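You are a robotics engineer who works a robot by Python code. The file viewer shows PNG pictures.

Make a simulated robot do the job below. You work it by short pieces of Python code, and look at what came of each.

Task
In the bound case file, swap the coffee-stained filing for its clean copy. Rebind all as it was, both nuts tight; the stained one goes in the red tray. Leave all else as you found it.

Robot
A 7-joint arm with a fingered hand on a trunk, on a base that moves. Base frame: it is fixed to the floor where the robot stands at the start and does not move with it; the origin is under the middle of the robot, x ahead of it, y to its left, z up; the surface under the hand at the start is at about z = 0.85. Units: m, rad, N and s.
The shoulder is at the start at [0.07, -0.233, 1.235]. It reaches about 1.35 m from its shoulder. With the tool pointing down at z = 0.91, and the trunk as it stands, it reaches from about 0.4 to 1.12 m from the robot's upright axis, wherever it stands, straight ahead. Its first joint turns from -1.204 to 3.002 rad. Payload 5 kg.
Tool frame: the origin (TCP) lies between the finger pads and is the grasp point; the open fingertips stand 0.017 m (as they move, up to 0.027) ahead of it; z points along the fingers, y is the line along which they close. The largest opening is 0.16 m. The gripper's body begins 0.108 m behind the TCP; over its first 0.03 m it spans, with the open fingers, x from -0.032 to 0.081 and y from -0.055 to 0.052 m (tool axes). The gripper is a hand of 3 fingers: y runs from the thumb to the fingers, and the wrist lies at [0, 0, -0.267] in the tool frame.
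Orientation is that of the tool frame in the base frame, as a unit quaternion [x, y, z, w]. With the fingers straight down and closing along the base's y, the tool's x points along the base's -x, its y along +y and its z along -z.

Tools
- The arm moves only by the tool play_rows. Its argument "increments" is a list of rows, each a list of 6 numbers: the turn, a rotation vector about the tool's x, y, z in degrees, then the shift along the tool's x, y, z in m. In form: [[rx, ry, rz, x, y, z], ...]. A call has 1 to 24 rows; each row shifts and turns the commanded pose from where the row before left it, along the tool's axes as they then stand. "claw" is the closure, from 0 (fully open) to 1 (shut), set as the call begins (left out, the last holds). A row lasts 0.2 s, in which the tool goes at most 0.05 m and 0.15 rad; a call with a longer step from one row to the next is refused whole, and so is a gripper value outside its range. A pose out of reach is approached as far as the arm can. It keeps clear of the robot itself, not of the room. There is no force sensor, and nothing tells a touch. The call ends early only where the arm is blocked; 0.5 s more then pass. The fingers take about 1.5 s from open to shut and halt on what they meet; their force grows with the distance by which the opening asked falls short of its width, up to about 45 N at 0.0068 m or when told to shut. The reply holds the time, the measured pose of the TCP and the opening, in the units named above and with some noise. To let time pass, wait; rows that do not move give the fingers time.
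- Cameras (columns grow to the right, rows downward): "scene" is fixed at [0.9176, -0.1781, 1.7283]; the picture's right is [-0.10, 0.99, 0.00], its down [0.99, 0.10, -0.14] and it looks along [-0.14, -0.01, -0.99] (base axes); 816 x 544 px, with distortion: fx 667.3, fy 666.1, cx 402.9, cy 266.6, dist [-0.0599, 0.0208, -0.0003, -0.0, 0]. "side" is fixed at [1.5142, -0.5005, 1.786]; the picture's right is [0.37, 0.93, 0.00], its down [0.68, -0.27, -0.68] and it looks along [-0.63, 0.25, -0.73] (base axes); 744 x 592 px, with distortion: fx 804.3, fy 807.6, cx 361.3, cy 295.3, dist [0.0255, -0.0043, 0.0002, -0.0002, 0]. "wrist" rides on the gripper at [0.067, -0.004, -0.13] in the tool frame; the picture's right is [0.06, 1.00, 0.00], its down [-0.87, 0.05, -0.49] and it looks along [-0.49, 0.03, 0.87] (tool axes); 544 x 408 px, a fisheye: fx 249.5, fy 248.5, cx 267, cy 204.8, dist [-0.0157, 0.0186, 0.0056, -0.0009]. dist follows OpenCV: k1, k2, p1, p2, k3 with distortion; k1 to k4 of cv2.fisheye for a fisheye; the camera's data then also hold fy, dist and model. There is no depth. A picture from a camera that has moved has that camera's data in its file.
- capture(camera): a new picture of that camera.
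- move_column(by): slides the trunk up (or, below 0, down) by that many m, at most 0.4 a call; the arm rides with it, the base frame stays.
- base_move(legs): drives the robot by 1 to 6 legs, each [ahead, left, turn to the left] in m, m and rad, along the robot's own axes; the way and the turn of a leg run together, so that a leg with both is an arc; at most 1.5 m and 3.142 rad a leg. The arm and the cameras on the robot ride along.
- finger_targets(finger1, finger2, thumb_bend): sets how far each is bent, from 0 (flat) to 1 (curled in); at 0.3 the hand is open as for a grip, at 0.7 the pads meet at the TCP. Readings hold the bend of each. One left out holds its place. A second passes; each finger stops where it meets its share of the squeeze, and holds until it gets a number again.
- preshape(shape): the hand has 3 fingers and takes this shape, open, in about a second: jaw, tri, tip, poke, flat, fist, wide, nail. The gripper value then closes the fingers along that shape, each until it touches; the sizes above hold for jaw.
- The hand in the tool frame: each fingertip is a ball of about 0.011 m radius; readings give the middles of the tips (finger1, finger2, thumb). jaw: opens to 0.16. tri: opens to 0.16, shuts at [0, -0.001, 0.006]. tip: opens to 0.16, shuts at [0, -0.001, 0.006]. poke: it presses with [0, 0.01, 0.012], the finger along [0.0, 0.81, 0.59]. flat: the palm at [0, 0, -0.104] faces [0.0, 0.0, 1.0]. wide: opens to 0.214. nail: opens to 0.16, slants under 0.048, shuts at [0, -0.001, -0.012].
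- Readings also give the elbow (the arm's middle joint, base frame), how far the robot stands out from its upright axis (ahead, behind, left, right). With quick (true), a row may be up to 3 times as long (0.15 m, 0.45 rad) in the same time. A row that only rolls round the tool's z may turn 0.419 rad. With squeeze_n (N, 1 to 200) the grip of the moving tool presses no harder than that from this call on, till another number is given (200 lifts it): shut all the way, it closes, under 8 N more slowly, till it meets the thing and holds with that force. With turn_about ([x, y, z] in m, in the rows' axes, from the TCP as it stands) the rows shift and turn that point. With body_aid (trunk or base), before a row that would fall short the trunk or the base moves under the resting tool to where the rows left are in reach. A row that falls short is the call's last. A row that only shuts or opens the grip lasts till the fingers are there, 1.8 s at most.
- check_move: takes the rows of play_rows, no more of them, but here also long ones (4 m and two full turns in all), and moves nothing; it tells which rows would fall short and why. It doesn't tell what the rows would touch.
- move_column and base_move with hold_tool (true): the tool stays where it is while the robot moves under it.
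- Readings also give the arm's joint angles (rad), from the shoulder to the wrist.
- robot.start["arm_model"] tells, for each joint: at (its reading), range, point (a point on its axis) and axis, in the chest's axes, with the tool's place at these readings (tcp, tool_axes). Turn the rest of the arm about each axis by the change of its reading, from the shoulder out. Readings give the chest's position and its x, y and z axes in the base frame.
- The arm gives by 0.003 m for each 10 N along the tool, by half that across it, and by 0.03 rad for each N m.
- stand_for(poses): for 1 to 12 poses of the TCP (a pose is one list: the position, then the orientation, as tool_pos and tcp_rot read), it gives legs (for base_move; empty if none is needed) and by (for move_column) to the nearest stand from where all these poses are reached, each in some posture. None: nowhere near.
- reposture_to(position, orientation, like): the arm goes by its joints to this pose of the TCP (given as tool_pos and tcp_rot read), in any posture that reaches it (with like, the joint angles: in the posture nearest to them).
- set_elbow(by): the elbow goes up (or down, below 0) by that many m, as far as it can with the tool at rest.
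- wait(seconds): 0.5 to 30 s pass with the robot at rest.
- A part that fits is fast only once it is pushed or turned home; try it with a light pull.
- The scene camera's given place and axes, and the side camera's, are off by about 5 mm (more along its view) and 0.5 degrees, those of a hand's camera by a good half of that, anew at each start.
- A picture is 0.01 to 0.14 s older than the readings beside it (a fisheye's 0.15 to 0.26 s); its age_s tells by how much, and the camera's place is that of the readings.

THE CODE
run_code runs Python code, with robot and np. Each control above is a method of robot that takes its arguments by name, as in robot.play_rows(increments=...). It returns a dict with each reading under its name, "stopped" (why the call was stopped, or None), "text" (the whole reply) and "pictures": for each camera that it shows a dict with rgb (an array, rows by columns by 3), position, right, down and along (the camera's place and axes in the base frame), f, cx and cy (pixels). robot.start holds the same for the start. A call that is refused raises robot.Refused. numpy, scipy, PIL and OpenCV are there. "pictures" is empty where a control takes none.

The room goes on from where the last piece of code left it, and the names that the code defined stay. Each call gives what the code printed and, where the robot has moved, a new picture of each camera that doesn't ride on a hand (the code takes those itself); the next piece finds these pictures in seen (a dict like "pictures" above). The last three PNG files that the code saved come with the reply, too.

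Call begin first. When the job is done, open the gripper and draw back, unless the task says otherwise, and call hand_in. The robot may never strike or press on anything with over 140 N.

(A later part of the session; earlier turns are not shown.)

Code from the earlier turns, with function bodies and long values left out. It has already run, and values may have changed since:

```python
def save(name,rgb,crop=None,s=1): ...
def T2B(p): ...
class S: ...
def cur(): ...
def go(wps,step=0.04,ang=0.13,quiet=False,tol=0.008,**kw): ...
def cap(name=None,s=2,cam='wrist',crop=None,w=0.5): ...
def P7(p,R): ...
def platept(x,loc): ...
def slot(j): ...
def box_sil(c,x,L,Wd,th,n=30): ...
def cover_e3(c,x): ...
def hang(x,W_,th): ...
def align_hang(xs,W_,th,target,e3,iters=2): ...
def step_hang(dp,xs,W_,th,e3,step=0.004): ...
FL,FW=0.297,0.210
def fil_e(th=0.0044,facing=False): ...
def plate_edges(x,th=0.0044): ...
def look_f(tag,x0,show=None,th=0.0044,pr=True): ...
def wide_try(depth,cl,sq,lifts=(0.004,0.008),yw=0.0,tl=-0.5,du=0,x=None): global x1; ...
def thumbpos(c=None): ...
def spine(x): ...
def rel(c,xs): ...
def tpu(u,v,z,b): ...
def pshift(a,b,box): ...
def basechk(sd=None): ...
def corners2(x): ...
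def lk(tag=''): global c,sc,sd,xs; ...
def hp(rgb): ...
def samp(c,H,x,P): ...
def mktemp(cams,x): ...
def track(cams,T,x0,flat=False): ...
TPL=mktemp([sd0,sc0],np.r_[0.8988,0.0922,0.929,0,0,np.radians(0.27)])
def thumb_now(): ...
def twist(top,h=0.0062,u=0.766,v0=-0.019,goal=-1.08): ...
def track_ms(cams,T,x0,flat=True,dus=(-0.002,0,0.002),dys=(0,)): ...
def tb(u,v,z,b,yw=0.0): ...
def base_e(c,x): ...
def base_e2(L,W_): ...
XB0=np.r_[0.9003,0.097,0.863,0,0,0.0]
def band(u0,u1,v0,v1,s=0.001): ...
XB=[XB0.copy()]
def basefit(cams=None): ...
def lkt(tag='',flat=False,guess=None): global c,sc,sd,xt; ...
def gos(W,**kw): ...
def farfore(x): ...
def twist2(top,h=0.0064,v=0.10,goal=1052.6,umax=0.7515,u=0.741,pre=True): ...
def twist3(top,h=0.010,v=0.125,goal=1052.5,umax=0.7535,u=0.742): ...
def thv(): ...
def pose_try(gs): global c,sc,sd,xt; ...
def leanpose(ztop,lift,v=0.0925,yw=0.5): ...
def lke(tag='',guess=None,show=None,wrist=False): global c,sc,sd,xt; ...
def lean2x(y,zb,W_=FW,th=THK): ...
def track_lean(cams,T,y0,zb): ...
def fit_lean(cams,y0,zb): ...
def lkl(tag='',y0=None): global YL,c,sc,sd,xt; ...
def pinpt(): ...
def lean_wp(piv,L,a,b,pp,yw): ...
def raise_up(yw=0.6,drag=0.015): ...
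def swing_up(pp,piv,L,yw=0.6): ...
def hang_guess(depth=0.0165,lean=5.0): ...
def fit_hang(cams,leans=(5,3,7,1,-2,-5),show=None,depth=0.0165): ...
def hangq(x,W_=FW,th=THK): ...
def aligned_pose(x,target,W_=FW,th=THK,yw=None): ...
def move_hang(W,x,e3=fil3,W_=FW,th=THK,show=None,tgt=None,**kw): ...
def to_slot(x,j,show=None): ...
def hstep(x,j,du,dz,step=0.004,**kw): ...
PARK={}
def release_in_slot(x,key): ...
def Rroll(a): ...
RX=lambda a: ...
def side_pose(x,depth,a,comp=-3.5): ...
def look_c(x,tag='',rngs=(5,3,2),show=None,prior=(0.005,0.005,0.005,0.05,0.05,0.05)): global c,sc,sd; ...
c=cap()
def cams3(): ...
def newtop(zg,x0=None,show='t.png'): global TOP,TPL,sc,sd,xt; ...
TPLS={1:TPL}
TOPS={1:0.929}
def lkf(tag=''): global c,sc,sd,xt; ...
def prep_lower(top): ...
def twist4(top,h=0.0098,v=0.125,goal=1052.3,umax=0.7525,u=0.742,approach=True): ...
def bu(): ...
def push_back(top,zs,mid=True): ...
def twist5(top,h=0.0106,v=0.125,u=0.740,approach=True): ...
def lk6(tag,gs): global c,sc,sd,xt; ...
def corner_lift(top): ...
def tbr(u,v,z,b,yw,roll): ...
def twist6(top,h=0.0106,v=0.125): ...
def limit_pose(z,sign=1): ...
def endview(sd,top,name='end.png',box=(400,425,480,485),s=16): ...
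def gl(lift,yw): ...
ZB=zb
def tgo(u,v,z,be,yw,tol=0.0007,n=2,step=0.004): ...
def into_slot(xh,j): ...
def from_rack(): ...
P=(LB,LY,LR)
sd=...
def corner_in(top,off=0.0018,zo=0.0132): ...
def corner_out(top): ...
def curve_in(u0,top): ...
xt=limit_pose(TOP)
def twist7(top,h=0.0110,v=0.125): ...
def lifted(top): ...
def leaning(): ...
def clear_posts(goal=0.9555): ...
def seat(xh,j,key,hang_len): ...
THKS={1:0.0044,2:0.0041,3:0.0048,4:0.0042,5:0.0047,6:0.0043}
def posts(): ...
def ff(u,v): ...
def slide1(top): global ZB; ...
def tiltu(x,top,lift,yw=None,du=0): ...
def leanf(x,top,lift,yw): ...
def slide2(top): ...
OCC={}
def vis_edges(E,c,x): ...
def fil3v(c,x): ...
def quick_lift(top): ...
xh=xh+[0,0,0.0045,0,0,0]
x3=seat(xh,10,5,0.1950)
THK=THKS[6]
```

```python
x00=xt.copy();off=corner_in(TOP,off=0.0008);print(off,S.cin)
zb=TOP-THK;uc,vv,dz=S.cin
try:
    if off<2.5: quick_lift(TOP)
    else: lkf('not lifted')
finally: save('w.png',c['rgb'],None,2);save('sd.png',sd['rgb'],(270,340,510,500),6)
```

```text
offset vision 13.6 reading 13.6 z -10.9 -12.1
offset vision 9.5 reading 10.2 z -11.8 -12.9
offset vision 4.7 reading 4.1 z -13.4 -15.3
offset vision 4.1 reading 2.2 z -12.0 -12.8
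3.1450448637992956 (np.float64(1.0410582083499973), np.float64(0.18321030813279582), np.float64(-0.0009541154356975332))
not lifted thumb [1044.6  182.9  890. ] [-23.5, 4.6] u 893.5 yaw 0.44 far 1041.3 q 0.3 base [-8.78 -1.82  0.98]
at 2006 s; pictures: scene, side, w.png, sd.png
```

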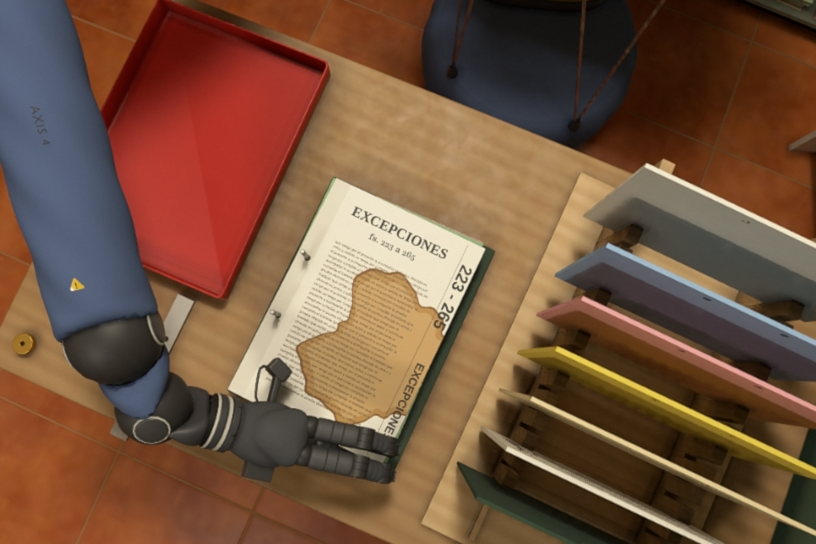

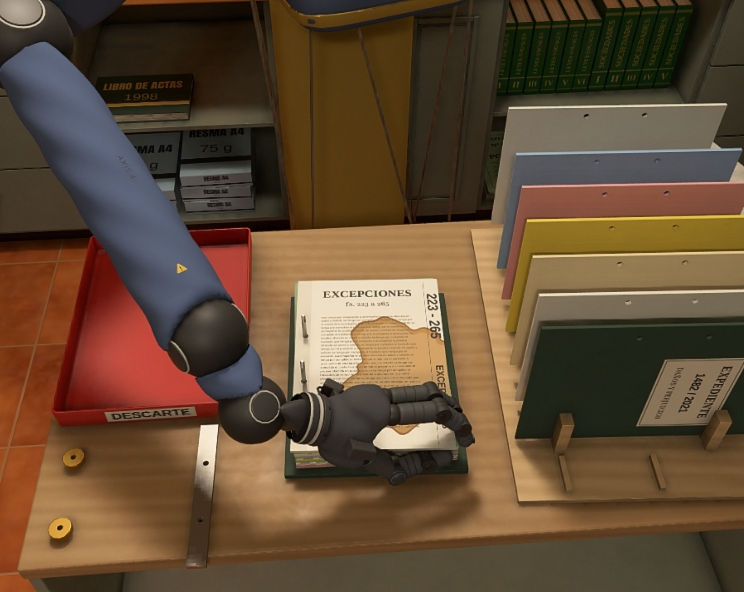

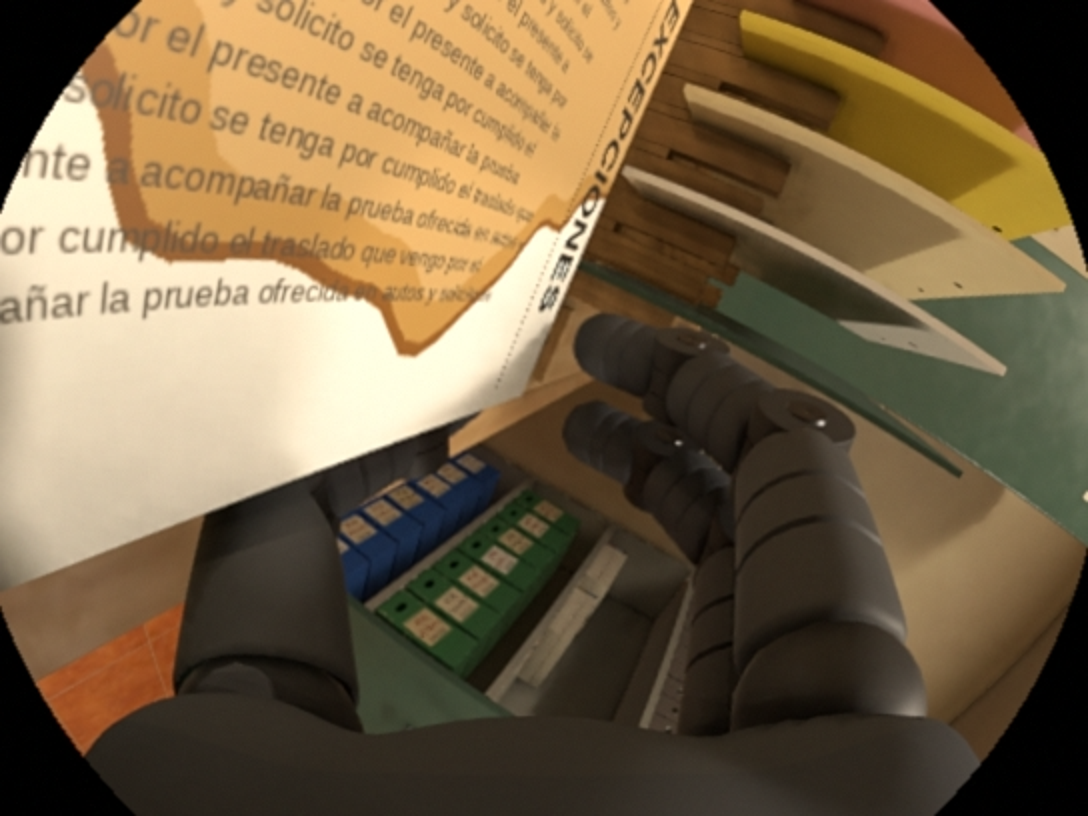

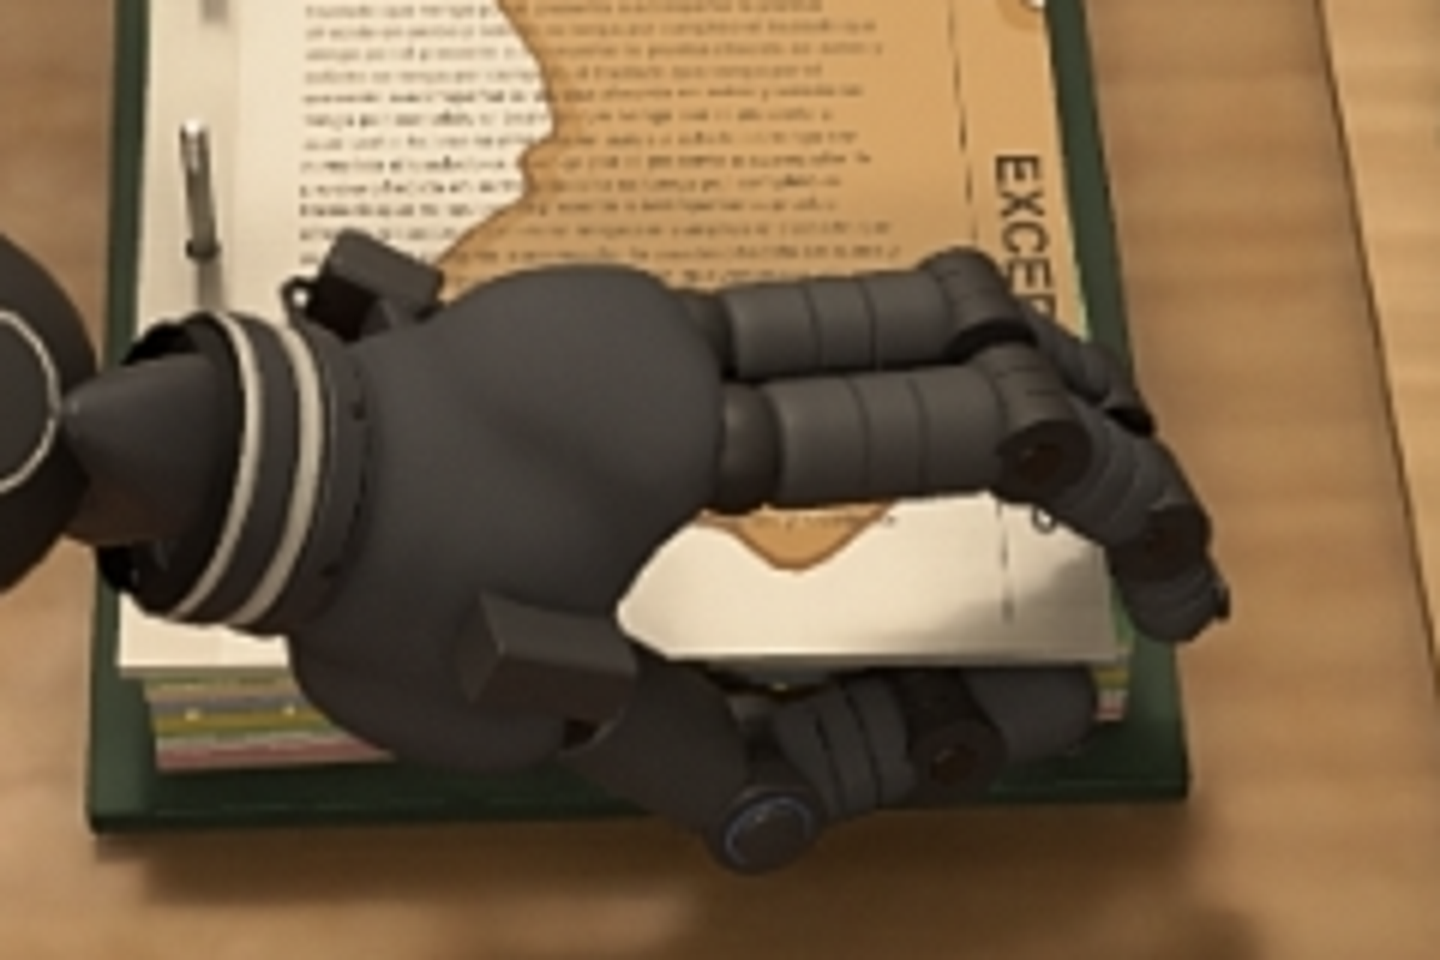

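```python
corner_out(TOP)
lkf('flat');endview(sd,TOP,box=(395,425,475,485),name='end0.png');save('sd.png',sd['rgb'],(270,420,490,500),7)
```

```text
flat thumb [868.5  78.  971.2] [-23.5, 4.6] u 894.2 yaw -0.03 far 1042.7 q 0.41 base [-8.87 -1.8   0.98]
at 2014 s; pictures: scene, side, end0.png, sd.png
```

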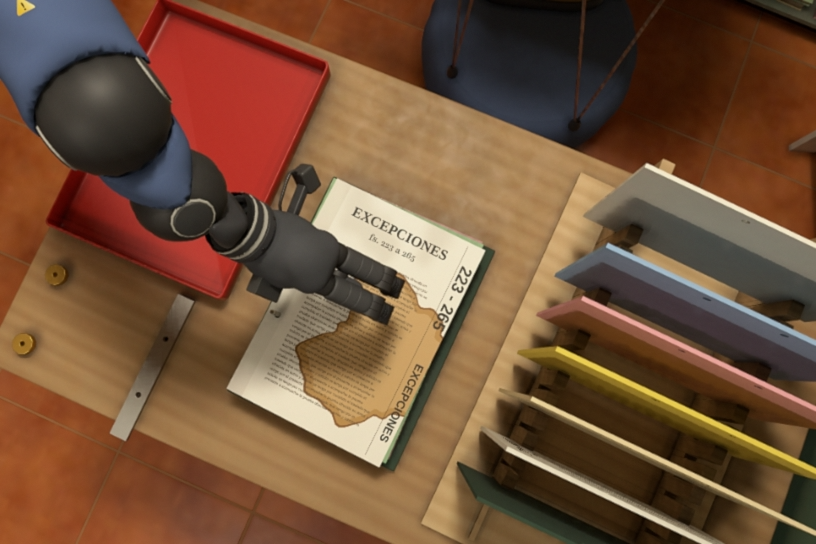

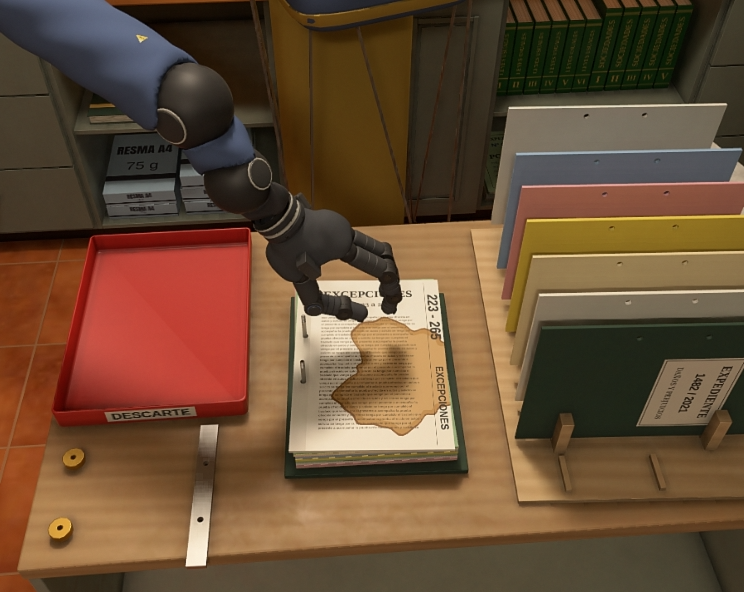

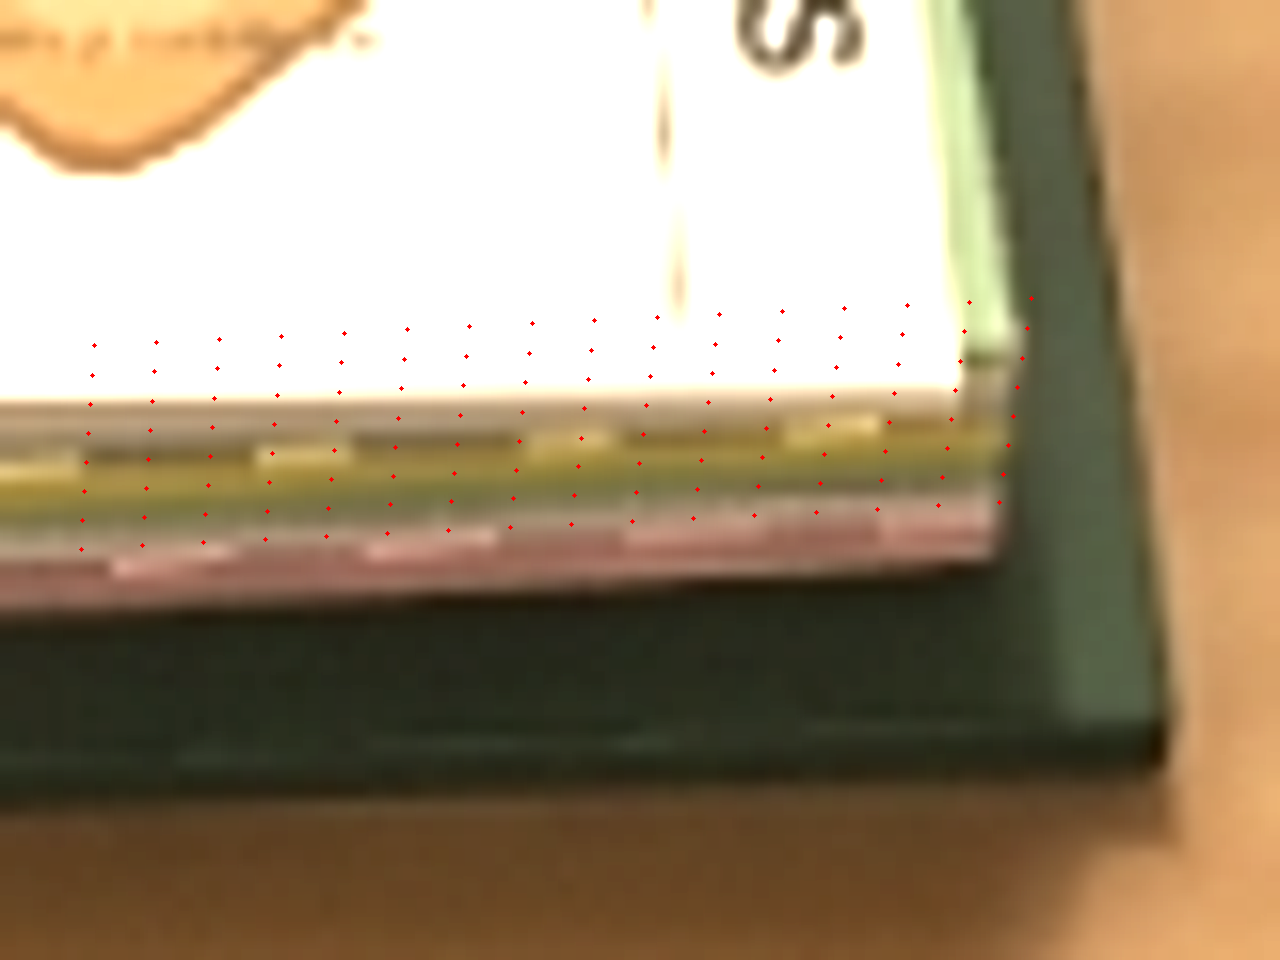

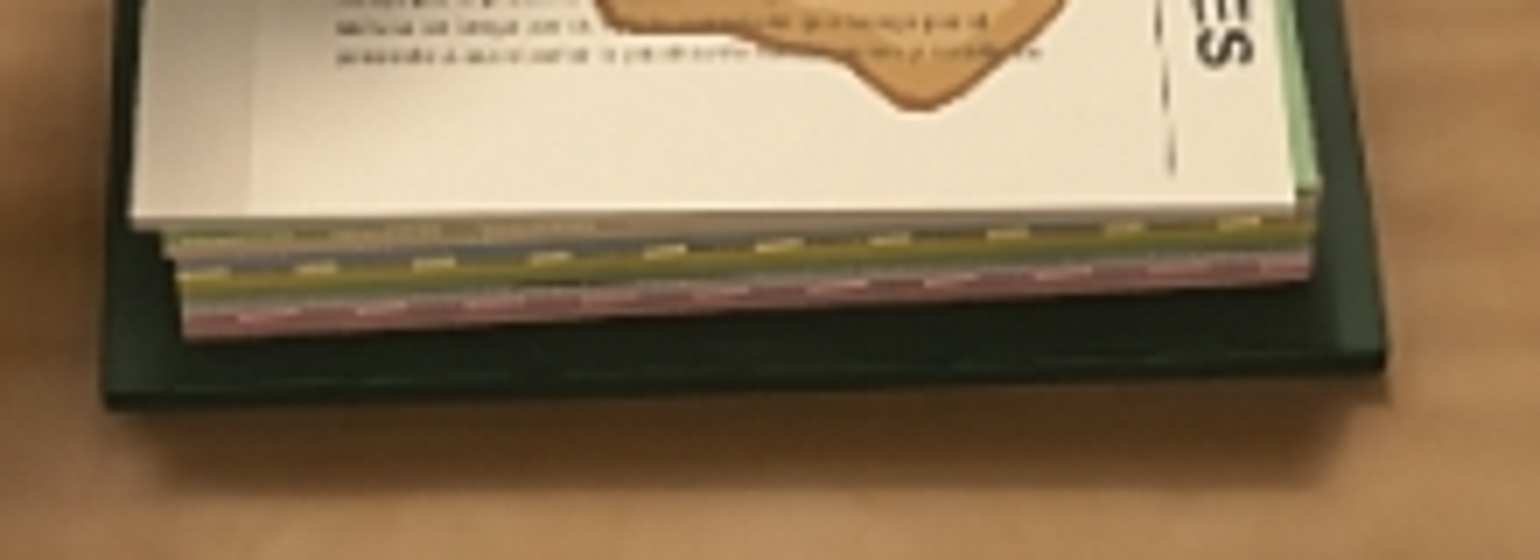

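```python
def seat_top(top,z=None):
    z=top-0.0075 if z is None else z;lim=farfore(limit_pose(top));vv=0.185+(XB[0]-XB0)[1]
    gos([tb(1.04,0.10,top+0.055,35,15),tbr(1.076,0.17,top+0.02,*P),tbr(1.070,vv,z,*P)],step=0.03,quiet=True)
    go([tbr(1.060,vv,z,*P)],step=0.004,quiet=True);e=(thumb_now()+thumb_now())/2-[1.060,vv,z];print(np.round(e*1000,1))
    u=lim/1000+0.0145
    for i in range(6):
        go([tbr(u-e[0],vv,z-e[2],*P)],step=0.004,quiet=True);xt[:]=limit_pose(top)+[0.001,0,0,0,0,-0.008];lkf(round(u,4))
        d=farfore(xt)-(lim+1.3)
        if d<0.2: break
        u-=np.clip(d*0.0008,0.0005,0.002)
    go([tbr(1.062,vv,z-e[2],*P)],step=0.006,quiet=True)
    gos([tbr(1.076,0.17,top+0.025,*P),tb(1.04,0.10,top+0.055,35,15),tb(0.87,0.08,top+0.065,55,5)],step=0.03,quiet=True)
    lkf('seated');endview(sd,top,box=(395,425,475,485),name='end0.png')
seat_top(TOP)
```

```text
[ 2.9 -1.2  2.4]
1.0463 thumb [1046.4  181.7  899.3] [-23.5, 4.6] u 890.6 yaw 1.03 far 1037.4 q 0.28 base [-8.86 -1.87  1.04]
1.0443 thumb [1044.6  182.2  897.4] [-23.3, 5.2] u 889.5 yaw 1.81 far 1035.0 q 0.38 base [-8.88 -1.84  1.04]
1.0429 thumb [1043.5  180.6  899.8] [-20.2, 3.3] u 887.6 yaw 2.7 far 1031.6 q 0.46 base [-8.98 -1.85  1.05]
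seated thumb [869.1  81.2 971.5] [-22.7, 5.1] u 888.1 yaw 2.69 far 1032.1 q 0.41 base [-8.82 -1.77  1.05]
at 2030 s; pictures: scene, side, end0.png
```

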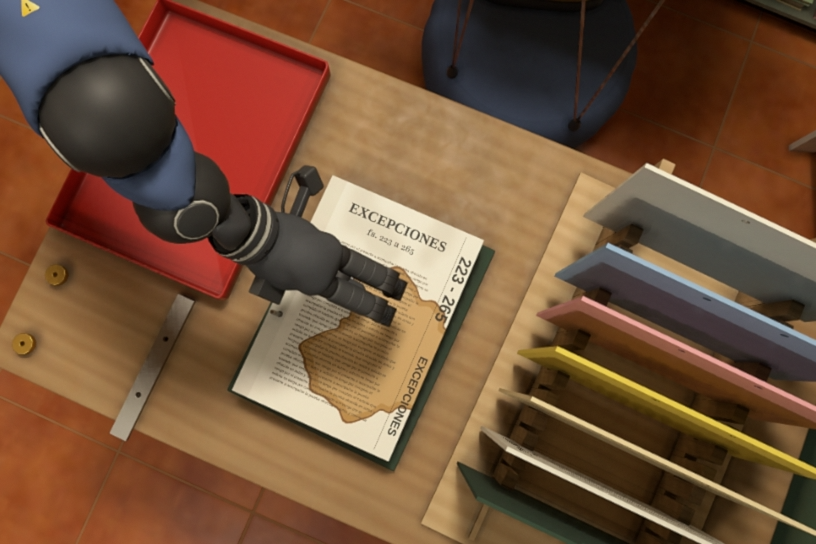

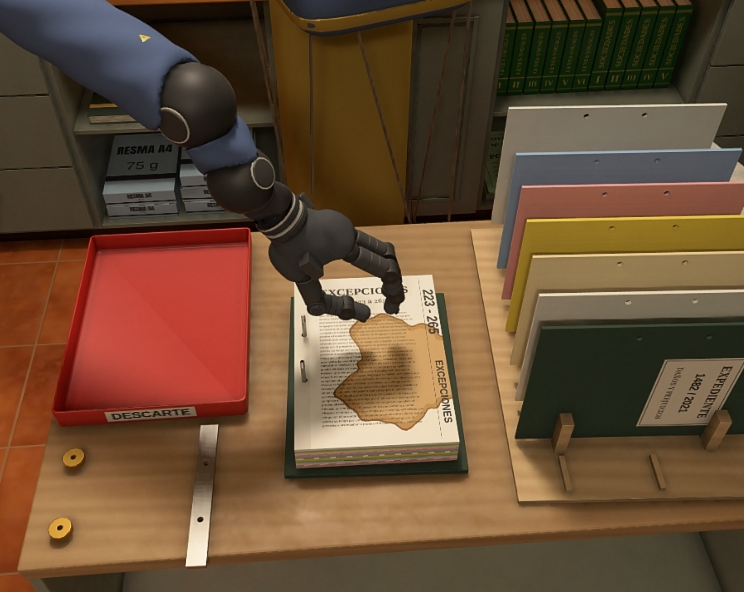

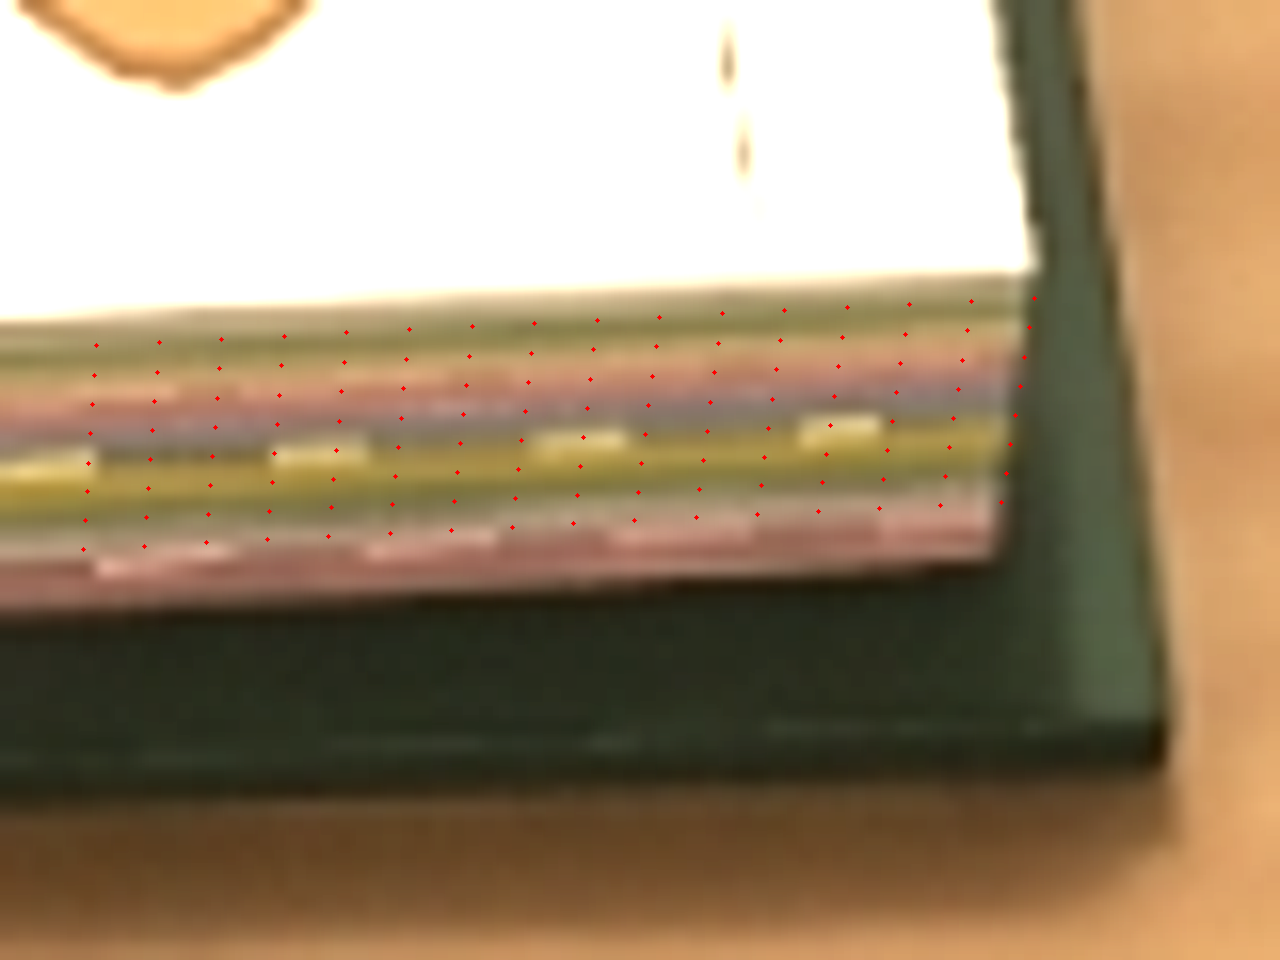

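```python
def corner_in(top,gap=0.0128,zo=0.0132):
    b=bu();zb=top-THK;z0=zb-zo;vv=0.185+(XB[0]-XB0)[1];ue=farfore(xt)/1000;ut=farfore(limit_pose(top))/1000+gap
    gos([tb(0.73,0.125,top+0.05,70,0),tb(0.87,0.08,top+0.065,55,5),tb(1.04,0.10,top+0.05,35,15),tbr(1.076,0.17,top+0.02,*P),tbr(1.074,vv,z0,*P)],step=0.03,quiet=True)
    du=0;dz=0
    for k,uu in enumerate((ut+0.013,ut+0.009,ut+0.006,ut+0.003,ut)):
        go([tbr(uu+du,vv,z0+dz,*P)],step=0.002,quiet=True);tv=thv()/1000;tr=thumb_now();e=0.4*tv+0.6*tr-[uu,vv,z0]
        print('offset vision',round((tv[0]-ue)*1000,1),'reading',round((tr[0]-ue)*1000,1),'aim',round((uu-ue)*1000,1),'z',round((tv[2]-zb)*1000,1),round((tr[2]-zb)*1000,1))
        g=(0.7,0.5,0.4,0.3,0)[k];du-=g*e[0];dz-=g*e[2]
    S.cin=(ut+du,vv,dz);return (0.4*tv[0]+0.6*tr[0]-ue)*1000
twist7(TOP,h=0.0111)
```

```text
goal 1042.5
z vision 0.0112 reading 0.0105
0.738 thumb [737.6 123.8 917.6] [-22.7, 5.1] u 893.1 yaw 0.62 far 1040.6 q 0.3 base [-8.91 -1.88  1.06]
0.7392 thumb [738.7 124.6 918.3] [-23.1, 5.1] u 893.9 yaw 0.12 far 1042.2 q 0.29 base [-8.91 -1.85  1.04]
0.7399 thumb [738.8 124.8 918.2] [-23.1, 5.1] u 894.0 yaw 0.09 far 1042.3 q 0.29 base [-8.91 -1.84  1.03]
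0.7406 thumb [740.4 124.4 917.3] [-23.3, 4.8] u 894.5 yaw -0.2 far 1043.3 q 0.29 base [-8.92 -1.81  1.02]
done thumb [721.5 125.1 917.6] [-23.6, 4.6] u 894.4 yaw -0.16 far 1043.1 q 0.26 base [-8.91 -1.81  1.02]
at 2043 s; pictures: scene, side, end.png
```

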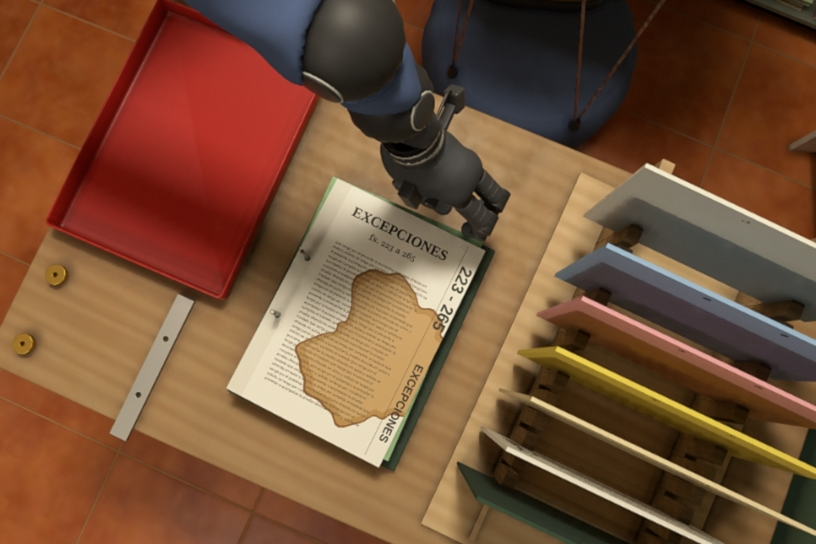

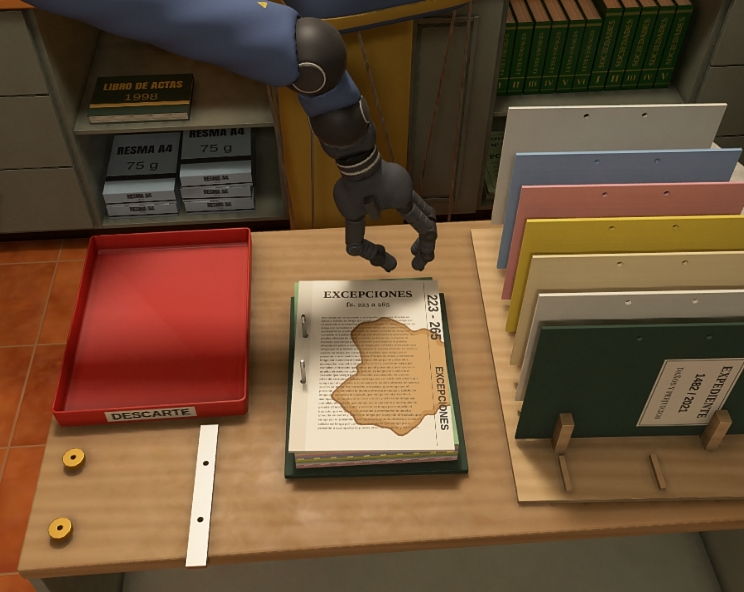

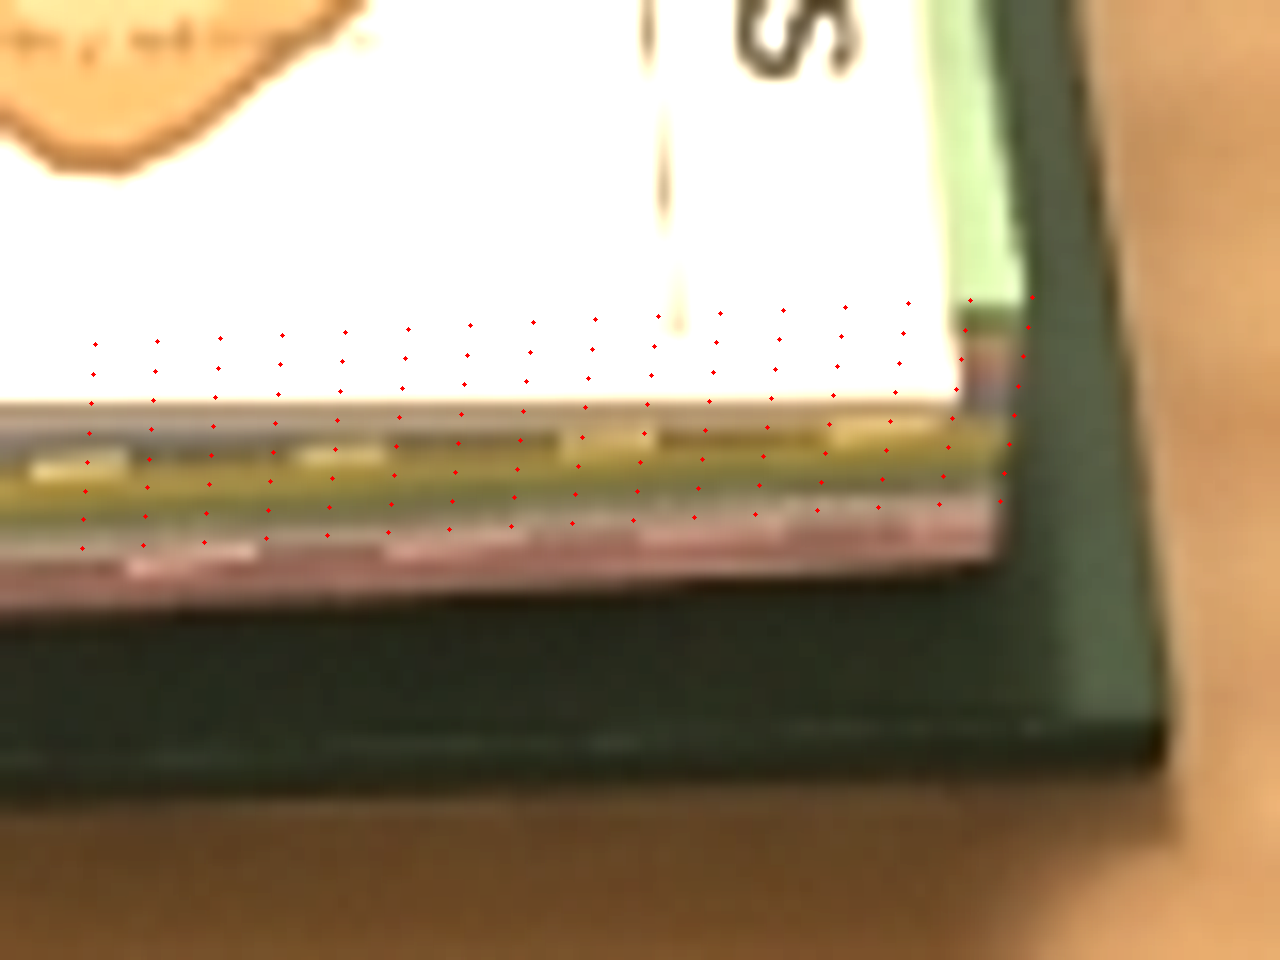

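```python
def quick_lift(top,uin):
    zb=top-THK;uc,vv,dz=S.cin;y0=np.degrees(posts()[2])
    go([tbr(uc+du_,vv,zb+z_+dz,*P) for du_,z_ in ((0,0.002),(-0.0008,0.0063),(-0.003,0.0093),(-0.0057,0.0122))],step=0.004,quiet=True)
    lk6('in',gl(0.023,y0-0.3)+gl(0.019,y0+1.2)[:2]+[limit_pose(top)])
    if S.tq>0.72 or platept(xt,[FL/2,FW/2,0])[2]<top+0.014: raise RuntimeError('slipped off?')
    lag=S.th[0]-(uin-0.0057);print('lag',round(lag*1000,1))
    if lag>0.0014: raise RuntimeError('hooked?')
    go([tbr(uc-0.0088,vv,zb+0.0150+dz,*P),tbr(uc-0.0130,vv,zb+0.0168+dz,*P)],step=0.003,quiet=True);lk6('in',[xt]+gl(0.030,y0+1.3)+[limit_pose(top)])
x00=xt.copy();off=corner_in(TOP,gap=0.0126);print(off,S.cin)
zb=TOP-THK;uc,vv,dz=S.cin
try:
    if off<2.7: quick_lift(TOP,(farfore(x00)+off)/1000)
    else: lkf('not lifted')
finally: save('w.png',c['rgb'],None,2);save('sd.png',sd['rgb'],(270,340,510,500),6)
```

```text
offset vision 16.7 reading 17.2 aim 14.2 z -11.3 -12.1
offset vision 11.7 reading 11.7 aim 10.2 z -12.0 -13.4
offset vision 6.4 reading 6.8 aim 7.2 z -11.2 -12.5
offset vision 5.0 reading 4.4 aim 4.2 z -12.4 -13.6
offset vision 2.2 reading 1.0 aim 1.2 z -12.5 -14.0
1.4998928530987055 (np.float64(1.0417909723641494), np.float64(0.18319012641408505), np.float64(-0.0016781839369377162))
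in thumb [1039.   181.7  914.8] [-24.1, 4.3] rot [ 1.84 -3.44  1.59] [[744.4, -18.5, 906.8], [1040.8, -10.5, 924.8], [1034.8, 199.3, 931.3]] q 0.28 base [-9.   -1.83  1.04]
lag 0.1
in thumb [1030.6  181.5  919.6] [-22.7, 5.5] rot [ 3.15 -4.1   2.74] [[745.0, -20.6, 906.9], [1040.9, -7.0, 928.5], [1030.4, 202.4, 939.7]] q 0.3 base [-8.95 -1.78  1.  ]
at 2062 s; pictures: scene, side, w.png, sd.png
```

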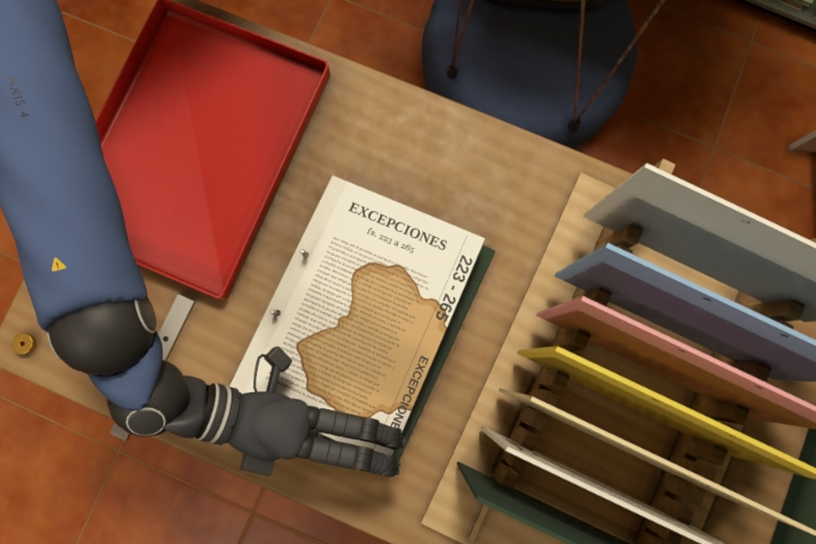

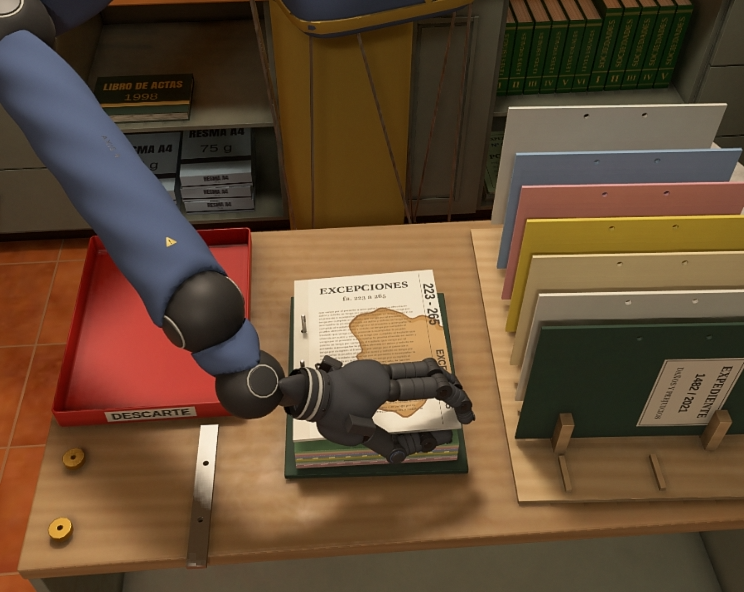

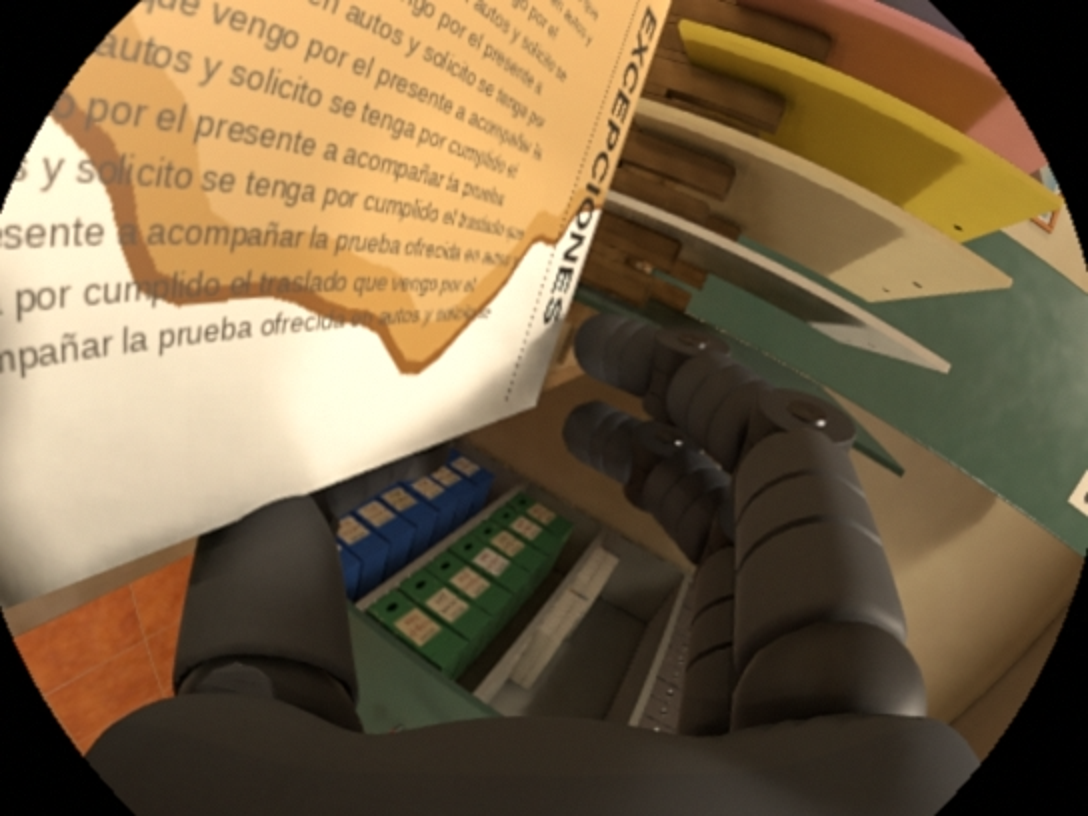

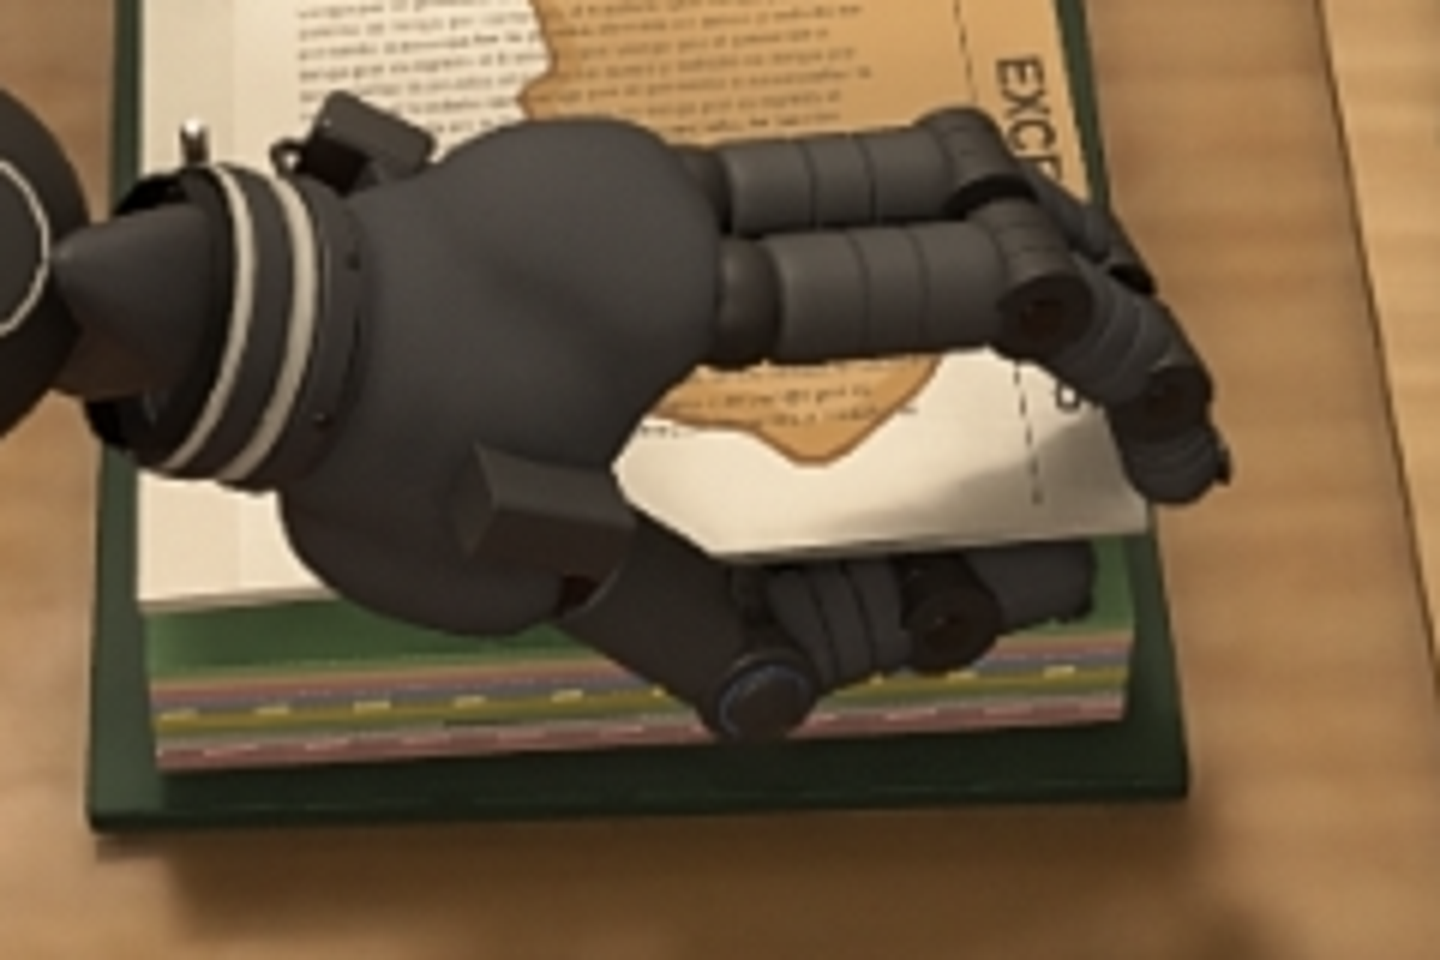

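```python
def slide1(top):
    global ZB
    zb=top-THK;uc,vv,dz=S.cin;zs=zb+0.0125;ZB=zb;z2=max(zs,0.922)
    go([tbr(*ff(1.0385,0.182),zb+0.0162+dz,27,22,8),tb(*ff(1.039,0.177),zb+0.014,23,34)],step=0.003,ang=0.05,quiet=True);lk6('turned',gl(0.028,1.8)+[xt]);lifted(top)
    go([tb(*ff(1.040,0.09),zb+0.0130,23,34)],step=0.008,quiet=True);lk6('mid',[xt]+gl(0.027,1.0));lifted(top)
    go([tb(*ff(1.040,0.02),zb+0.0127,23,34)],step=0.008,quiet=True);lk6('near spine',[xt]+gl(0.027,1.0));lifted(top)
    go([tb(*ff(1.038,-0.001),zs,23,25),tb(*ff(1.025,-0.003),zs,23,0),tb(*ff(0.98,-0.0075),z2,23,0)],step=0.005,ang=0.06,quiet=True)
    lkl('spine',y0=np.r_[posts(),np.arcsin((z2+0.0115-zb)/FW)])
S.p=S.p+T2B([0.0015,0,0])
try:
    slide1(TOP);save('w0.png',c['rgb'],None,2);slide2(TOP)
finally: save('w.png',c['rgb'],None,2)
```

```text
turned thumb [1029.7  176.1  917.5] [-22.7, 5.5] rot [ 0.13 -5.45  1.47] [[745.0, -17.9, 907.0], [1040.5, -10.3, 935.2], [1035.1, 199.6, 935.4]] q 0.26 base [-9.05 -1.83  1.  ]
mid thumb [1030.7   88.4  916.2] [-22.7, 5.5] rot [ 0.11 -5.11  1.18] [[744.9, -17.7, 907.0], [1040.6, -11.6, 933.4], [1036.3, 198.4, 933.6]] q 0.25 base [-8.97 -1.77  1.04]
near spine thumb [1031.2   19.1  916.5] [-23.0, 4.7] rot [ 0.05 -5.22  1.13] [[744.7, -17.5, 907.0], [1040.5, -11.6, 934.0], [1036.3, 198.3, 934.0]] q 0.25 base [-8.93 -1.75  1.06]
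spine thumb [972.   -9.3 923.2] [-23.0, 4.7] yaw,tilt [1.63 8.87] holes [[852.2, -0.8, 933.1], [932.1, 1.5, 933.1]] spine [892.5 -12.8 939.5] q 0.23 base [-8.96 -1.84  1.03]
before post thumb [958.3 -13.3 926.1] [-23.6, 4.6] yaw,tilt [1.62 9.52] holes [[852.4, -0.7, 935.3], [932.4, 1.5, 935.3]] spine [892.8 -12.7 941.9] q 0.22 base [-8.93 -1.86  1.04]
at post thumb [947.7 -15.5 926.7] [-23.5, 4.4] yaw,tilt [1.56 9.69] holes [[852.1, -0.7, 935.9], [932.1, 1.5, 935.9]] spine [892.5 -12.6 942.5] q 0.22 base [-8.93 -1.85  1.05]
past post thumb [914.2 -14.9 927.1] [-23.5, 4.4] yaw,tilt [1.55 9.73] holes [[852.1, -0.6, 936.0], [932.1, 1.5, 936.0]] spine [892.5 -12.6 942.6] q 0.22 base [-8.94 -1.85  1.04]
deep thumb [894.2  -0.1 927.2] [-23.6, 5.0] yaw,tilt [ 1.41 10.36] holes [[852.2, -0.5, 938.2], [932.2, 1.5, 938.2]] spine [892.5 -12.5 944.9] q 0.25 base [-8.96 -1.85  1.04]
[[14.8, 3.8, 3.5], [-15.4, 4.3, 4.0], [-0.5, -17.7, 3.2]] 0.008
pinched thumb [893.6   0.4 927.5] [-17.7, 3.2] yaw,tilt [ 1.31 12.03] holes [[852.1, -0.9, 943.8], [932.1, 0.9, 943.8]] spine [892.4 -12.8 950.9] q 0.23 base [-8.93 -1.85  1.04]
at 2092 s; pictures: scene, side, w0.png, w.png
```

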